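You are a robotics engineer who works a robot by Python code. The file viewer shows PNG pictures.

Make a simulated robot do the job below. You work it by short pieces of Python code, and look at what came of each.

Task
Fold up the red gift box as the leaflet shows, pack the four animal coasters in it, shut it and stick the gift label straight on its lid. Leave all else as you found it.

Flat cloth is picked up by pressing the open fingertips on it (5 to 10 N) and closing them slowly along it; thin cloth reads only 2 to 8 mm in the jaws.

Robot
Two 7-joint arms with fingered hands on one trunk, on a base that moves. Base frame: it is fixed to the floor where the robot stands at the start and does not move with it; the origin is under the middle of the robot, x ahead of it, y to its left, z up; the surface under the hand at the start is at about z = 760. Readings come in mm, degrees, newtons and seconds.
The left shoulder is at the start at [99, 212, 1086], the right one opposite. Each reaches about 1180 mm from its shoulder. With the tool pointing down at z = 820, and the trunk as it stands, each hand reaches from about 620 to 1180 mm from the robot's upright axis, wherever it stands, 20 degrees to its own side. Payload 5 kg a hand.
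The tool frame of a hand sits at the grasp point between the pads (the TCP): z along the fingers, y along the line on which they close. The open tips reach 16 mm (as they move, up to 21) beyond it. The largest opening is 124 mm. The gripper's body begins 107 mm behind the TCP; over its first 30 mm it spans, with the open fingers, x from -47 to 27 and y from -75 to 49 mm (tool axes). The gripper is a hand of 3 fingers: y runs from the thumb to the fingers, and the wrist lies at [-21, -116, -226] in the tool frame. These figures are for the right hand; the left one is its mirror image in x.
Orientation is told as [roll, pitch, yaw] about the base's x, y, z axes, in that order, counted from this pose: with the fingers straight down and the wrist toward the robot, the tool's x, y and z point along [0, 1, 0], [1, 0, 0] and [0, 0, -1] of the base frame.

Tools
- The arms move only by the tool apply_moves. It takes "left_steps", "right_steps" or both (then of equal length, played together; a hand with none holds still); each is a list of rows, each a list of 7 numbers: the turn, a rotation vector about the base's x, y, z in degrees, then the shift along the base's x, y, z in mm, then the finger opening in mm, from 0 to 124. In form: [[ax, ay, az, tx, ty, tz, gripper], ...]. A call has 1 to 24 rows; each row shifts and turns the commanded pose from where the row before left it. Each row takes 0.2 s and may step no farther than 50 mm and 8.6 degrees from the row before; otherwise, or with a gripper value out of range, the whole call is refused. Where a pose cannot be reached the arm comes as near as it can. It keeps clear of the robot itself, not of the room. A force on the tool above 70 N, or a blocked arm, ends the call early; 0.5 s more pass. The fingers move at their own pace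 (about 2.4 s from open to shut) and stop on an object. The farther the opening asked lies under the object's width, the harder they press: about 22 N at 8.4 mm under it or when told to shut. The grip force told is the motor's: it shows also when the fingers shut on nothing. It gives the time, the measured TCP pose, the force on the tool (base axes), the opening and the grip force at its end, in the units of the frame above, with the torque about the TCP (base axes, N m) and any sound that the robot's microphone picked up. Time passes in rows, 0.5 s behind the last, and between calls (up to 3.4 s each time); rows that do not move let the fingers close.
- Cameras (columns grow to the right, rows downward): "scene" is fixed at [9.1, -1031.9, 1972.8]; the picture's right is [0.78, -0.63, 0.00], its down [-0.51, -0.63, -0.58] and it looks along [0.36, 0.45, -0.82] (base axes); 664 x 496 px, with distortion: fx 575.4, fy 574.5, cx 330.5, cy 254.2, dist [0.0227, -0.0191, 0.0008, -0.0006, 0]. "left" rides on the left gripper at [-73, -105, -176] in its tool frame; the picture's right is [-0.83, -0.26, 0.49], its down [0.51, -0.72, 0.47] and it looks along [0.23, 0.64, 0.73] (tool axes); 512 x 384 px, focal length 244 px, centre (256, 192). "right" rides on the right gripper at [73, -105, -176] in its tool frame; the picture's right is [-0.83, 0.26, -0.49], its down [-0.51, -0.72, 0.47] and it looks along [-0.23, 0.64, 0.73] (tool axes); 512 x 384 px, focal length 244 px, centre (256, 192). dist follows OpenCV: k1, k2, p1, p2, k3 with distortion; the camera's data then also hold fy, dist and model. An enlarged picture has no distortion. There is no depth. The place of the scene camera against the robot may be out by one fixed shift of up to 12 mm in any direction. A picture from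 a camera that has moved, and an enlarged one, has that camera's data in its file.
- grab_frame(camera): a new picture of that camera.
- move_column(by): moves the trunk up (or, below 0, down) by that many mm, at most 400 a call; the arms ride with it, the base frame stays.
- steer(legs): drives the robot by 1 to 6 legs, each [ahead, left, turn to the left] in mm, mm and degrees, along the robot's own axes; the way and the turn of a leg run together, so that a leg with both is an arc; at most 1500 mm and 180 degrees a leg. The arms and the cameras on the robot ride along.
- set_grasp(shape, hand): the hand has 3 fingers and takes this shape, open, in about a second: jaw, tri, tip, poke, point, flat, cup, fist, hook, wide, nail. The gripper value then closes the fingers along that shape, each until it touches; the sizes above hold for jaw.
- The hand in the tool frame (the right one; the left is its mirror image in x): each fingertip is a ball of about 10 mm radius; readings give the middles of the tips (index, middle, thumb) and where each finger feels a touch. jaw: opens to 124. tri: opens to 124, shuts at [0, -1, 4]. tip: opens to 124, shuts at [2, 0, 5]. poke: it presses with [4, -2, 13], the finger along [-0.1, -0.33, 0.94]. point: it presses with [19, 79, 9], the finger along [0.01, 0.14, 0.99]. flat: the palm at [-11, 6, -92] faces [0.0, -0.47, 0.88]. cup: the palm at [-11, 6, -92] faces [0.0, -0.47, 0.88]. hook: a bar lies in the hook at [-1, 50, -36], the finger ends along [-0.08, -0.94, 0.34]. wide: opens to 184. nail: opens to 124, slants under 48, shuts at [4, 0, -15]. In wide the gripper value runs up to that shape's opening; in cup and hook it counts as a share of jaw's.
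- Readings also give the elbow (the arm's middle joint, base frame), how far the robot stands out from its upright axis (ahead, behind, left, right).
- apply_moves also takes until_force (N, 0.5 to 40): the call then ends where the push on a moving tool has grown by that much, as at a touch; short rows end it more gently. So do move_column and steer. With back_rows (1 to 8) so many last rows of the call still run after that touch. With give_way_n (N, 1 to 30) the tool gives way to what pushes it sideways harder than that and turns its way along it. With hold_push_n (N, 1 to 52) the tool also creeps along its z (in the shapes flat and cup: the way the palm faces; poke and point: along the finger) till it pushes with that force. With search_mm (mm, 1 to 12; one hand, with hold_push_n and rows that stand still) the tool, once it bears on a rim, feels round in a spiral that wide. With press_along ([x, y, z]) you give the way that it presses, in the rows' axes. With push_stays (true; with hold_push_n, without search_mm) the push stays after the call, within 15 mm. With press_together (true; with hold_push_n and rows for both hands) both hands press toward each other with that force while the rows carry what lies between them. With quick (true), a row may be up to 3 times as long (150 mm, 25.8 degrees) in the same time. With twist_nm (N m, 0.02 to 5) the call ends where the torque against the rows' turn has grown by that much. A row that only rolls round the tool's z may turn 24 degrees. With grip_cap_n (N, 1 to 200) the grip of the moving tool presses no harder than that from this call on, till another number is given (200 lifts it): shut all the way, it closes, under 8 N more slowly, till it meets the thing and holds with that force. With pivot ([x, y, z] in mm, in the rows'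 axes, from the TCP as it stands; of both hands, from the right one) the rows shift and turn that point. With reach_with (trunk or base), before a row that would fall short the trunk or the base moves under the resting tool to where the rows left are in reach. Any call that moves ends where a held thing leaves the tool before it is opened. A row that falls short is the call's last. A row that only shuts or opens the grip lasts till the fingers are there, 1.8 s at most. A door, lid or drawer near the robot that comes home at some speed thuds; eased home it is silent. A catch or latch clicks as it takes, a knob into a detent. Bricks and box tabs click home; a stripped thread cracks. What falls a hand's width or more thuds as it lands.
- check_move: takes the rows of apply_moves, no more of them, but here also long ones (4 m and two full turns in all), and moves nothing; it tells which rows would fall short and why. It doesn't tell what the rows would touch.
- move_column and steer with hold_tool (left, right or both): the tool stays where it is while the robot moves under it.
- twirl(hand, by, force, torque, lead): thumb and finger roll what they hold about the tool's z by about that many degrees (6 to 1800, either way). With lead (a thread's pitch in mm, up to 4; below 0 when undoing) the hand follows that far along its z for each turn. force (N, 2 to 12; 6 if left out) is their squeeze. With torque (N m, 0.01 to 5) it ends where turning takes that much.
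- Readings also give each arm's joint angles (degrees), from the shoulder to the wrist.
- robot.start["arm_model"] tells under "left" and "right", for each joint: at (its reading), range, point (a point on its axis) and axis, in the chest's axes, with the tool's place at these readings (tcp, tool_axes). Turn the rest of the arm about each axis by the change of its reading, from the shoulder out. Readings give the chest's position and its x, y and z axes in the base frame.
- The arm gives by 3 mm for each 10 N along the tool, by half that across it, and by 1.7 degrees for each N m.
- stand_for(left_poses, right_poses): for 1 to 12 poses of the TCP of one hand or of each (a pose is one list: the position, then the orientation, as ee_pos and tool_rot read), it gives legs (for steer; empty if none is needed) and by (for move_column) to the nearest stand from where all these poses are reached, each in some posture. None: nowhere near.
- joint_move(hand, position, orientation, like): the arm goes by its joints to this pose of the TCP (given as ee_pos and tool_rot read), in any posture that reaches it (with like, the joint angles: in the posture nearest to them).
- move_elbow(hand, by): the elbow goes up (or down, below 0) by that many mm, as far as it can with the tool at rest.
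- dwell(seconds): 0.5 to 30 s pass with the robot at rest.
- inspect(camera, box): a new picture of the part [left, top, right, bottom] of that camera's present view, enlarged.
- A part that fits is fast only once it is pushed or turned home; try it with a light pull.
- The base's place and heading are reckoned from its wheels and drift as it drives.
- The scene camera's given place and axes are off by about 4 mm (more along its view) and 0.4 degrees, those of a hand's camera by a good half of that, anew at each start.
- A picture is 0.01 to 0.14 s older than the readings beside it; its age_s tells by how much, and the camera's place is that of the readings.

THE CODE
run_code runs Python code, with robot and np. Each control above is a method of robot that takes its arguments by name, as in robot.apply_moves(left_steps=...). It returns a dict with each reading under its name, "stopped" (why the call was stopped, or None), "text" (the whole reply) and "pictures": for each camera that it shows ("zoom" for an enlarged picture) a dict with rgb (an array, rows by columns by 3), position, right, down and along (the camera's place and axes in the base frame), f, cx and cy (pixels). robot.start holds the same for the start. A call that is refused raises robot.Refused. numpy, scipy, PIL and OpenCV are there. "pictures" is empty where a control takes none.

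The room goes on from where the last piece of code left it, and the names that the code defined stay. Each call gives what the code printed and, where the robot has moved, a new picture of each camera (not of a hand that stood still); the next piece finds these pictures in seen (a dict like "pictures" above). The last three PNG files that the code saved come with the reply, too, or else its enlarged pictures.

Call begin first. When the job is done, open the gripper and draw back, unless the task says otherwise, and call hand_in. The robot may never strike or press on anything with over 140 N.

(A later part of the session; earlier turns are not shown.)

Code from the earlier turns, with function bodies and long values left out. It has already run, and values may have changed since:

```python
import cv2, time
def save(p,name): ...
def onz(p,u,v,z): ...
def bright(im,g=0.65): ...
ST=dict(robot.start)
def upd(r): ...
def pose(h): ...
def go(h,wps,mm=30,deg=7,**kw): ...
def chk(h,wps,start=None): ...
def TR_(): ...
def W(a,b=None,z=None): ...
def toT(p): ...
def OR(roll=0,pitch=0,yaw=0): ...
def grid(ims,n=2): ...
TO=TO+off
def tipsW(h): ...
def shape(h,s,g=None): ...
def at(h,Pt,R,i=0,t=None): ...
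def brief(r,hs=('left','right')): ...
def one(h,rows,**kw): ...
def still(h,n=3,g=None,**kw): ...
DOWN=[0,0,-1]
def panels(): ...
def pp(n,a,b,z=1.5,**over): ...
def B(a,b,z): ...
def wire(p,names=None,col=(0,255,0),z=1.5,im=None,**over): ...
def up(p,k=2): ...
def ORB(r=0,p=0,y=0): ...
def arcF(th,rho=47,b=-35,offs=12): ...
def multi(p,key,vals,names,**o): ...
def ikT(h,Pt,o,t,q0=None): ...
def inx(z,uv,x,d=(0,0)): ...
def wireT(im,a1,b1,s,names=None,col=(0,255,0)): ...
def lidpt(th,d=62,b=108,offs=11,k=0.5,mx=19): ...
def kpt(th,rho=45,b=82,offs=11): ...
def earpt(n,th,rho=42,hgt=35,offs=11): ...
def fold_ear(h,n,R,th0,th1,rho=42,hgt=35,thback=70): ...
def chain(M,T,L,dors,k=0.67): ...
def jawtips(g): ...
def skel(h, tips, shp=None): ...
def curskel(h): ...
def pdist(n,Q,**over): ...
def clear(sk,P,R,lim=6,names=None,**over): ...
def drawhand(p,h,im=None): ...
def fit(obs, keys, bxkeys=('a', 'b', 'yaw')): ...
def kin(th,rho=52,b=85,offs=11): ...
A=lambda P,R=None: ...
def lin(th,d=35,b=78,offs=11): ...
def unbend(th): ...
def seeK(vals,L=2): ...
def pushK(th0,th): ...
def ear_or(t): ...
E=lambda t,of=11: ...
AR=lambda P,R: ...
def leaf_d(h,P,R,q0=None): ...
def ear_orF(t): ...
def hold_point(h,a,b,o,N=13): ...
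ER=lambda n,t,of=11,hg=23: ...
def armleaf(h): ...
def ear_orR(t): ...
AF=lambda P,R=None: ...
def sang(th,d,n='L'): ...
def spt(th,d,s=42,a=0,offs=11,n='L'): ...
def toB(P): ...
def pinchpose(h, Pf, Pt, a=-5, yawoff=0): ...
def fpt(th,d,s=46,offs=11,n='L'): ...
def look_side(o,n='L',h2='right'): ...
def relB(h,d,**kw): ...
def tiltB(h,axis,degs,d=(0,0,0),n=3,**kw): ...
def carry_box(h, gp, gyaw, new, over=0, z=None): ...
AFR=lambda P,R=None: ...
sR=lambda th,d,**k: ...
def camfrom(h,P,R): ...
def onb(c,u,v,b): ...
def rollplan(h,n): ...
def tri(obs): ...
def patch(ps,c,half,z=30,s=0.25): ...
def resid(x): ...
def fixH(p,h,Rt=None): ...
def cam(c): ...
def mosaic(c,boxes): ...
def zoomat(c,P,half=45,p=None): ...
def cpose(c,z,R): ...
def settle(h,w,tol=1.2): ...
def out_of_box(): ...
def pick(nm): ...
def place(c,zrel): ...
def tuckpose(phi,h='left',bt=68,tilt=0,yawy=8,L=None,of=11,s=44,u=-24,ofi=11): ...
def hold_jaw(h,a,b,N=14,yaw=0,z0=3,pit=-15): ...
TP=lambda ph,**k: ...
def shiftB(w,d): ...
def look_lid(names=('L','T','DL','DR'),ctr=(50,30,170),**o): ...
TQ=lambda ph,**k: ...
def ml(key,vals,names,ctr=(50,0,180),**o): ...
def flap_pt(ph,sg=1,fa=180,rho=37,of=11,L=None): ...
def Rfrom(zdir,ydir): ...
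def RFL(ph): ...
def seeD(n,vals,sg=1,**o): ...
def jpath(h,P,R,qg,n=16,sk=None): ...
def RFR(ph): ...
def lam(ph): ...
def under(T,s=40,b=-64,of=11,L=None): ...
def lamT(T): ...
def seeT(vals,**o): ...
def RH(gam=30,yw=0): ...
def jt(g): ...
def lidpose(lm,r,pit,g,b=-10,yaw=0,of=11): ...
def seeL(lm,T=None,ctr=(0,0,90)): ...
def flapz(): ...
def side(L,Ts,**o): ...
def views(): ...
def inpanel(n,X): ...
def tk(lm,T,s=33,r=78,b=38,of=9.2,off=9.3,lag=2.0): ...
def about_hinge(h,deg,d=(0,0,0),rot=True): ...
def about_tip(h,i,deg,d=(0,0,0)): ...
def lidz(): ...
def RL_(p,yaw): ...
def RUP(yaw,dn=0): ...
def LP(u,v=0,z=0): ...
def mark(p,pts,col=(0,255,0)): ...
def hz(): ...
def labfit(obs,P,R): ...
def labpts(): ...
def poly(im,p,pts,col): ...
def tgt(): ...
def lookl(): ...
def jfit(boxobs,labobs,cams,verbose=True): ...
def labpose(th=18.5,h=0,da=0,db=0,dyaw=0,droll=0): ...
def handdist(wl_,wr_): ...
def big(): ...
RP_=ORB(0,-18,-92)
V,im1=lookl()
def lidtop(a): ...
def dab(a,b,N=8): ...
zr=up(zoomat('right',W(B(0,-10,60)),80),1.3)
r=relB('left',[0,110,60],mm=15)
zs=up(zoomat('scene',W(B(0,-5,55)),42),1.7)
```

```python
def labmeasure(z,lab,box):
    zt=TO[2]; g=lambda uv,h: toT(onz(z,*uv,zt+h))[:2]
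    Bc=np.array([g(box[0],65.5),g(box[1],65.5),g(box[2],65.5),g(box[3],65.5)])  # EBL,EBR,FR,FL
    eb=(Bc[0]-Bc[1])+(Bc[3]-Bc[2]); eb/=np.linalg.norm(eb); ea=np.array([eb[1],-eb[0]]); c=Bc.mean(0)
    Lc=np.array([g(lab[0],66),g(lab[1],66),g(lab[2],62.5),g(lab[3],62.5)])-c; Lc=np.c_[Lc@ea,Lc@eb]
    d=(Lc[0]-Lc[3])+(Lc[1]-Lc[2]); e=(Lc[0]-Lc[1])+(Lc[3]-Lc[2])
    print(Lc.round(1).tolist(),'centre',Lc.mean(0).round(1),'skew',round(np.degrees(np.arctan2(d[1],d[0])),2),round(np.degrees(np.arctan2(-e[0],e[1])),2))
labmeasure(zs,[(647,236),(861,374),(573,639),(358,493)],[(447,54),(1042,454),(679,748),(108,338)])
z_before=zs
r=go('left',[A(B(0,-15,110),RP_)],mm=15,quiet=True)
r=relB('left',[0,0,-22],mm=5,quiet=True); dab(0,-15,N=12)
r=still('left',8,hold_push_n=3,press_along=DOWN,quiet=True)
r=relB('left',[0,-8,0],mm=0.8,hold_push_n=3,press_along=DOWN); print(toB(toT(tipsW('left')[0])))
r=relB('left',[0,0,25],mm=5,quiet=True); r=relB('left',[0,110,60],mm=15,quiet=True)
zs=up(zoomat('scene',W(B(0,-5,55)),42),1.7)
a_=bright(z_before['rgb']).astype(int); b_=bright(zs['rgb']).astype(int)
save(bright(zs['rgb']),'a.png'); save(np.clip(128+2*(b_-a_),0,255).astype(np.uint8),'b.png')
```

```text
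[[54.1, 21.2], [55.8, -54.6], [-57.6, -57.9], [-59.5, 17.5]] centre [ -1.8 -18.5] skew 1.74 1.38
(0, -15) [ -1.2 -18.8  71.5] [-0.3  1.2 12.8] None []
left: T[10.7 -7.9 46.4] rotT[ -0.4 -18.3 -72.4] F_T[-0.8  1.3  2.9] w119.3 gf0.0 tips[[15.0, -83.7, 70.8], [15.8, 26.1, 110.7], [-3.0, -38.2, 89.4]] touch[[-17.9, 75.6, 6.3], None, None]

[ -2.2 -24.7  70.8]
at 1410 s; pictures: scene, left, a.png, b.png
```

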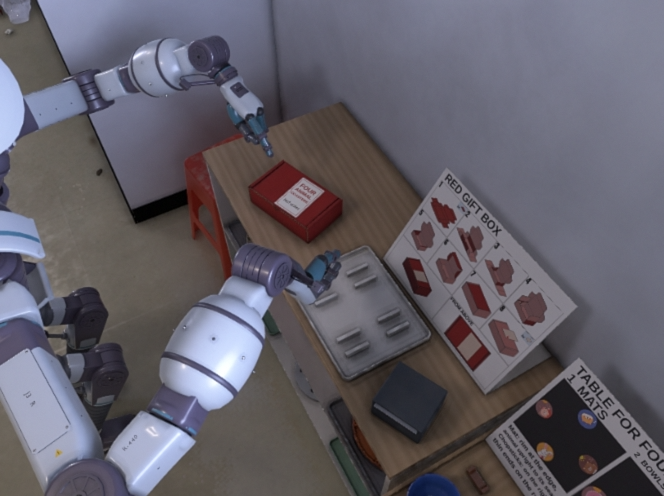

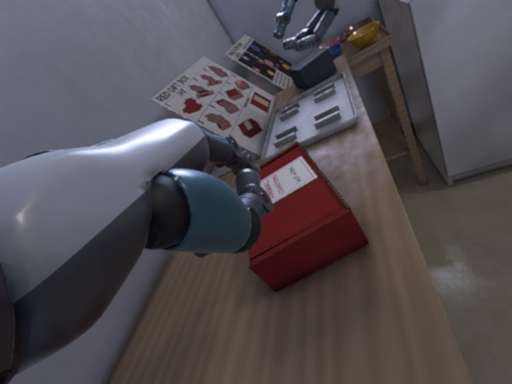

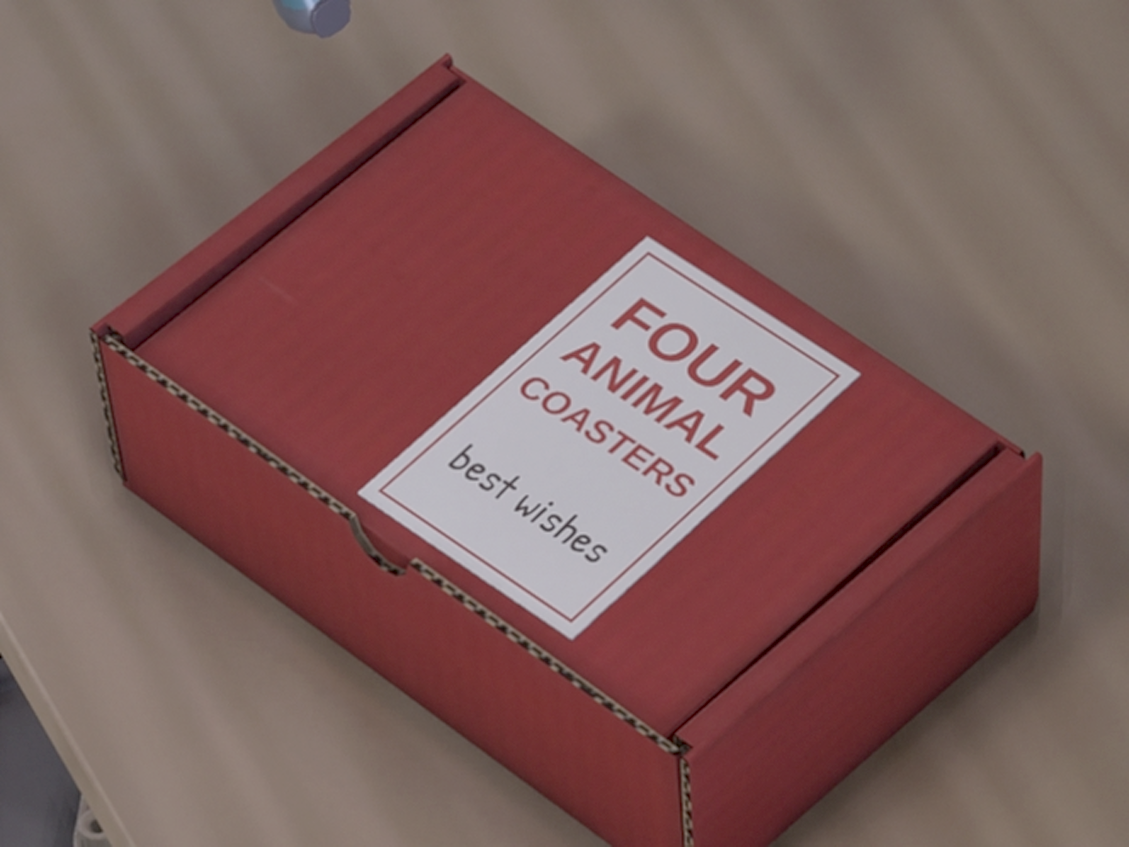

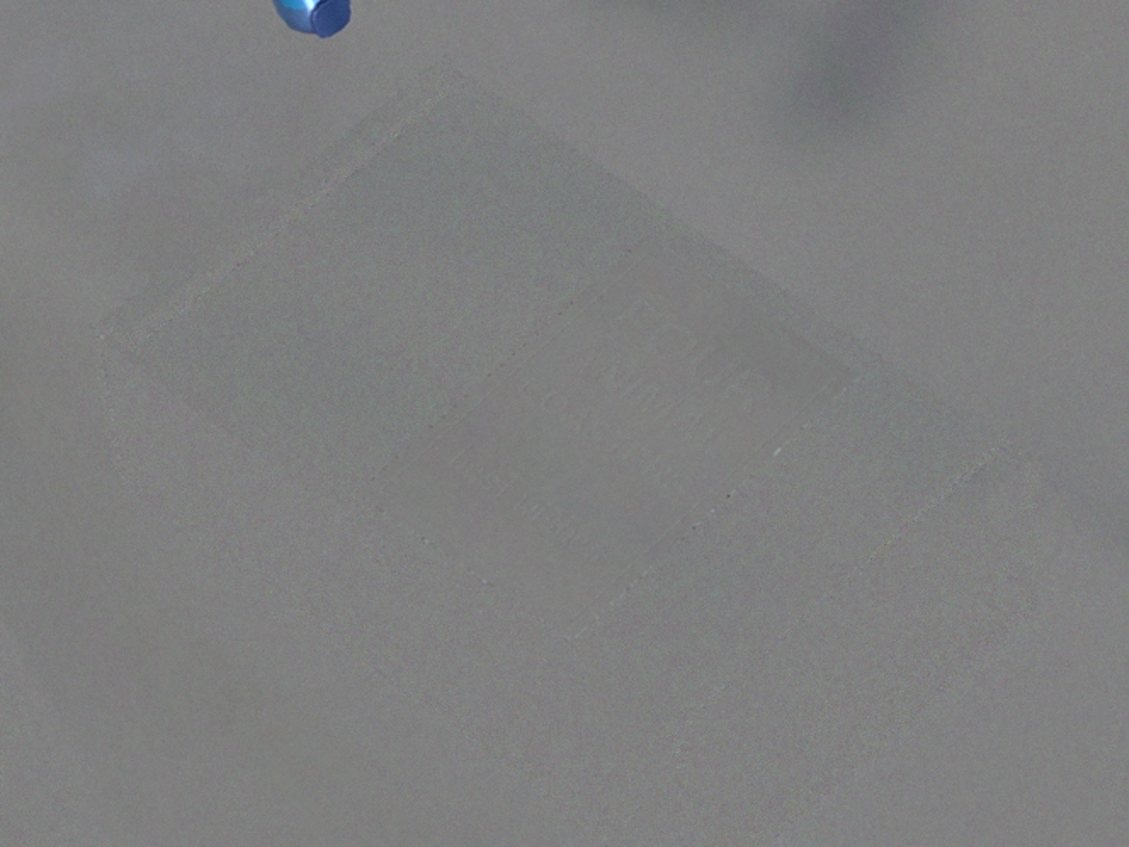

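```python
wl=[(W(-60,260,260),OR(0,-20,-55))]; wr=[(W(-110,-520,300),RUP(25,15),100)]
print(chk('left',wl)[:60],leaf_d('left',*wl[0]),chk('right',wr)[:60],leaf_d('right',*wr[0][:2]))
r=go('left',wl,mm=20,deg=5); shape('left','jaw'); r=still('left',3,g=124,quiet=True)
r=go('right',wr,mm=20,grip_cap_n=200); r=still('right',5,g=124,quiet=True)
r=upd(robot.dwell(seconds=10)); brief(r)
s0=robot.start['pictures']['scene']['rgb']; s1=cam('scene')['rgb']
save(grid([bright(s0),bright(s1)]),'a.png')
zs2=up(zoomat('scene',W(B(0,-5,55)),42),1.7)
save(grid([cv2.resize(bright(zs2['rgb']),(664,498)),cv2.resize(np.clip(128+2*(bright(zs2['rgb']).astype(int)-b_),0,255).astype(np.uint8),(664,498))]),'b.png')
```

```text
every row is in reach
left fingertips at the last pose, as n (0, 31, 805, array([-149.,  425.,  432.]), array([-469.,  647.,  222.])) every row is in reach
right fingertips at the last pose, as  (0, 29, 541, array([-289., -580.,  470.]), array([-717., -669.,  397.]))
left: T[-61.6 259.6 258.3] rotT[ -0.1 -20.  -54.8] F_T[ 0.2 -0.4  0.1] w119.3 gf0.1 tips[[-35.8, 190.0, 285.0], [-68.4, 294.8, 321.7], [-66.4, 227.4, 301.9]] touchNone

left jaw [[-8.8, 69.8, 3.3], [16.0, 59.8, 6.1], [-1.8, -66.6, 3.9]]
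right: T[-109.1 -521.9  299.8] rotT[  -0.3   75.1 -155.1] F_T[-0.7 -0.8 -0.3] w99.0 gf0.0 tips[[-114.3, -534.0, 239.8], [-124.9, -512.3, 241.4], [-92.6, -513.8, 357.8]] touchNone

left: T[-61.3 259.6 258. ] rotT[  0.2 -19.9 -54.8] F_T[-0.4 -0.7  0.3] w120.6 gf0.1 tips[[-30.0, 200.0, 278.6], [-8.5, 212.2, 277.5], [-99.2, 314.6, 232.1]] touchNone
right: T[-108.4 -522.6  299.4] rotT[  -0.3   75.  -155.1] F_T[-0.5  0.8  0.6] w118.7 gf0.0 tips[[-117.8, -537.0, 229.9], [-127.1, -514.8, 228.0], [-89.4, -513.9, 368.4]] touchNone
at 1429 s; pictures: scene, right, left, a.png, b.png
```

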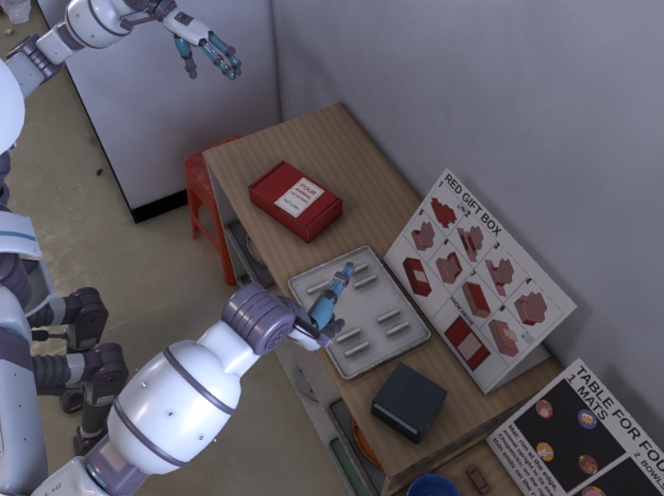

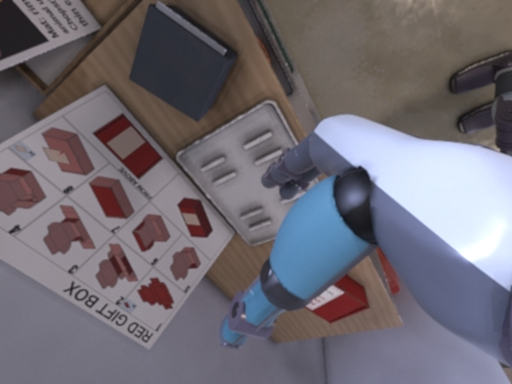

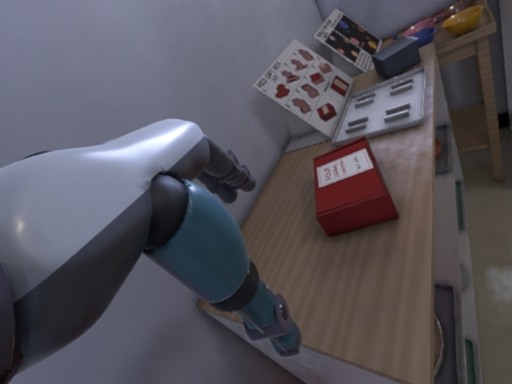

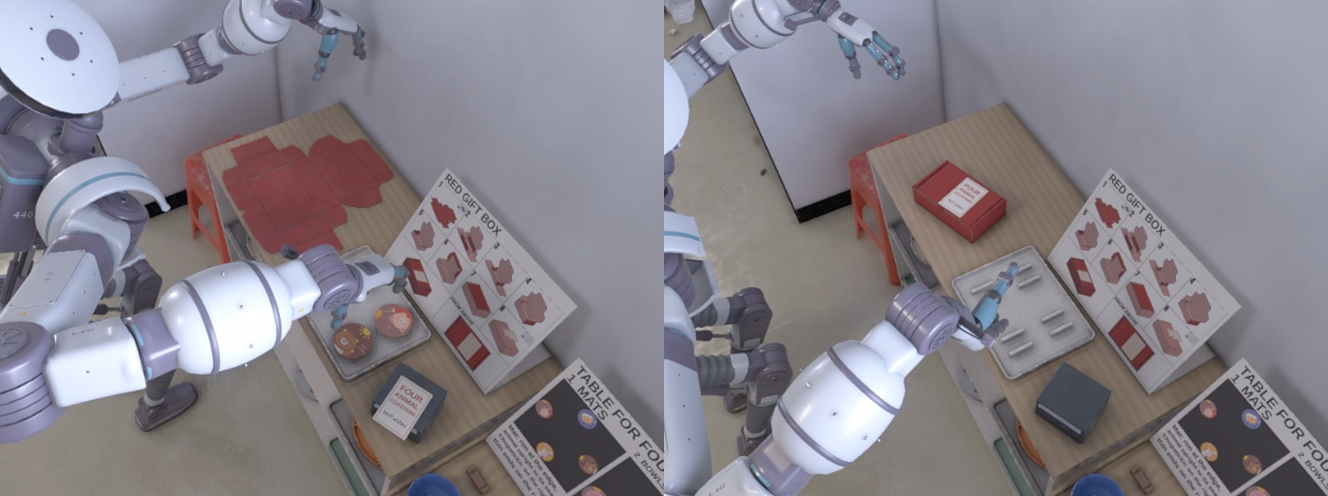

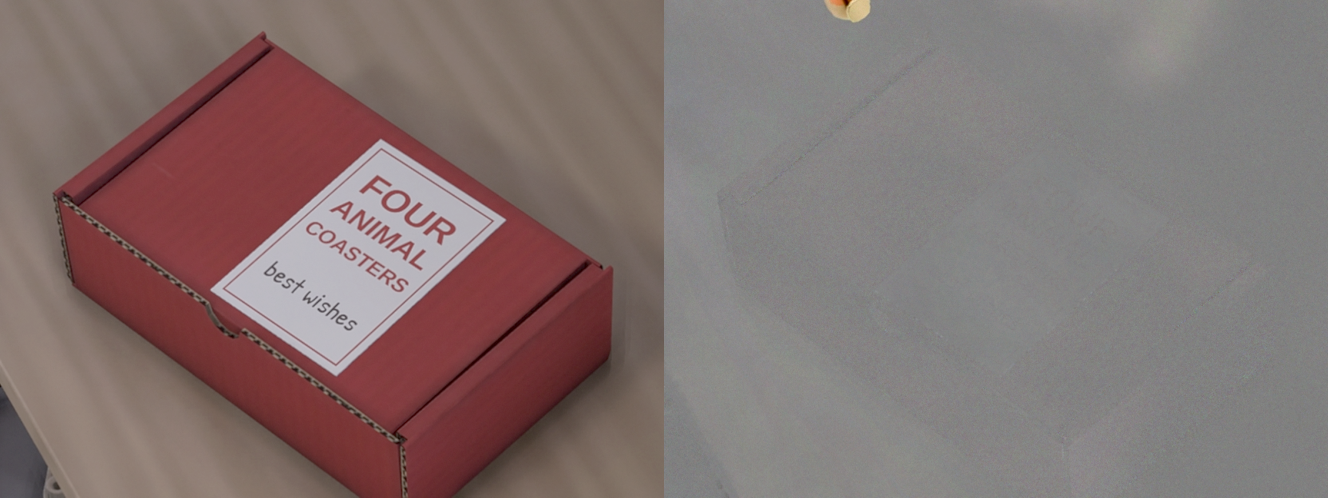

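Request:
hand_in()

```text
Handed in.
```

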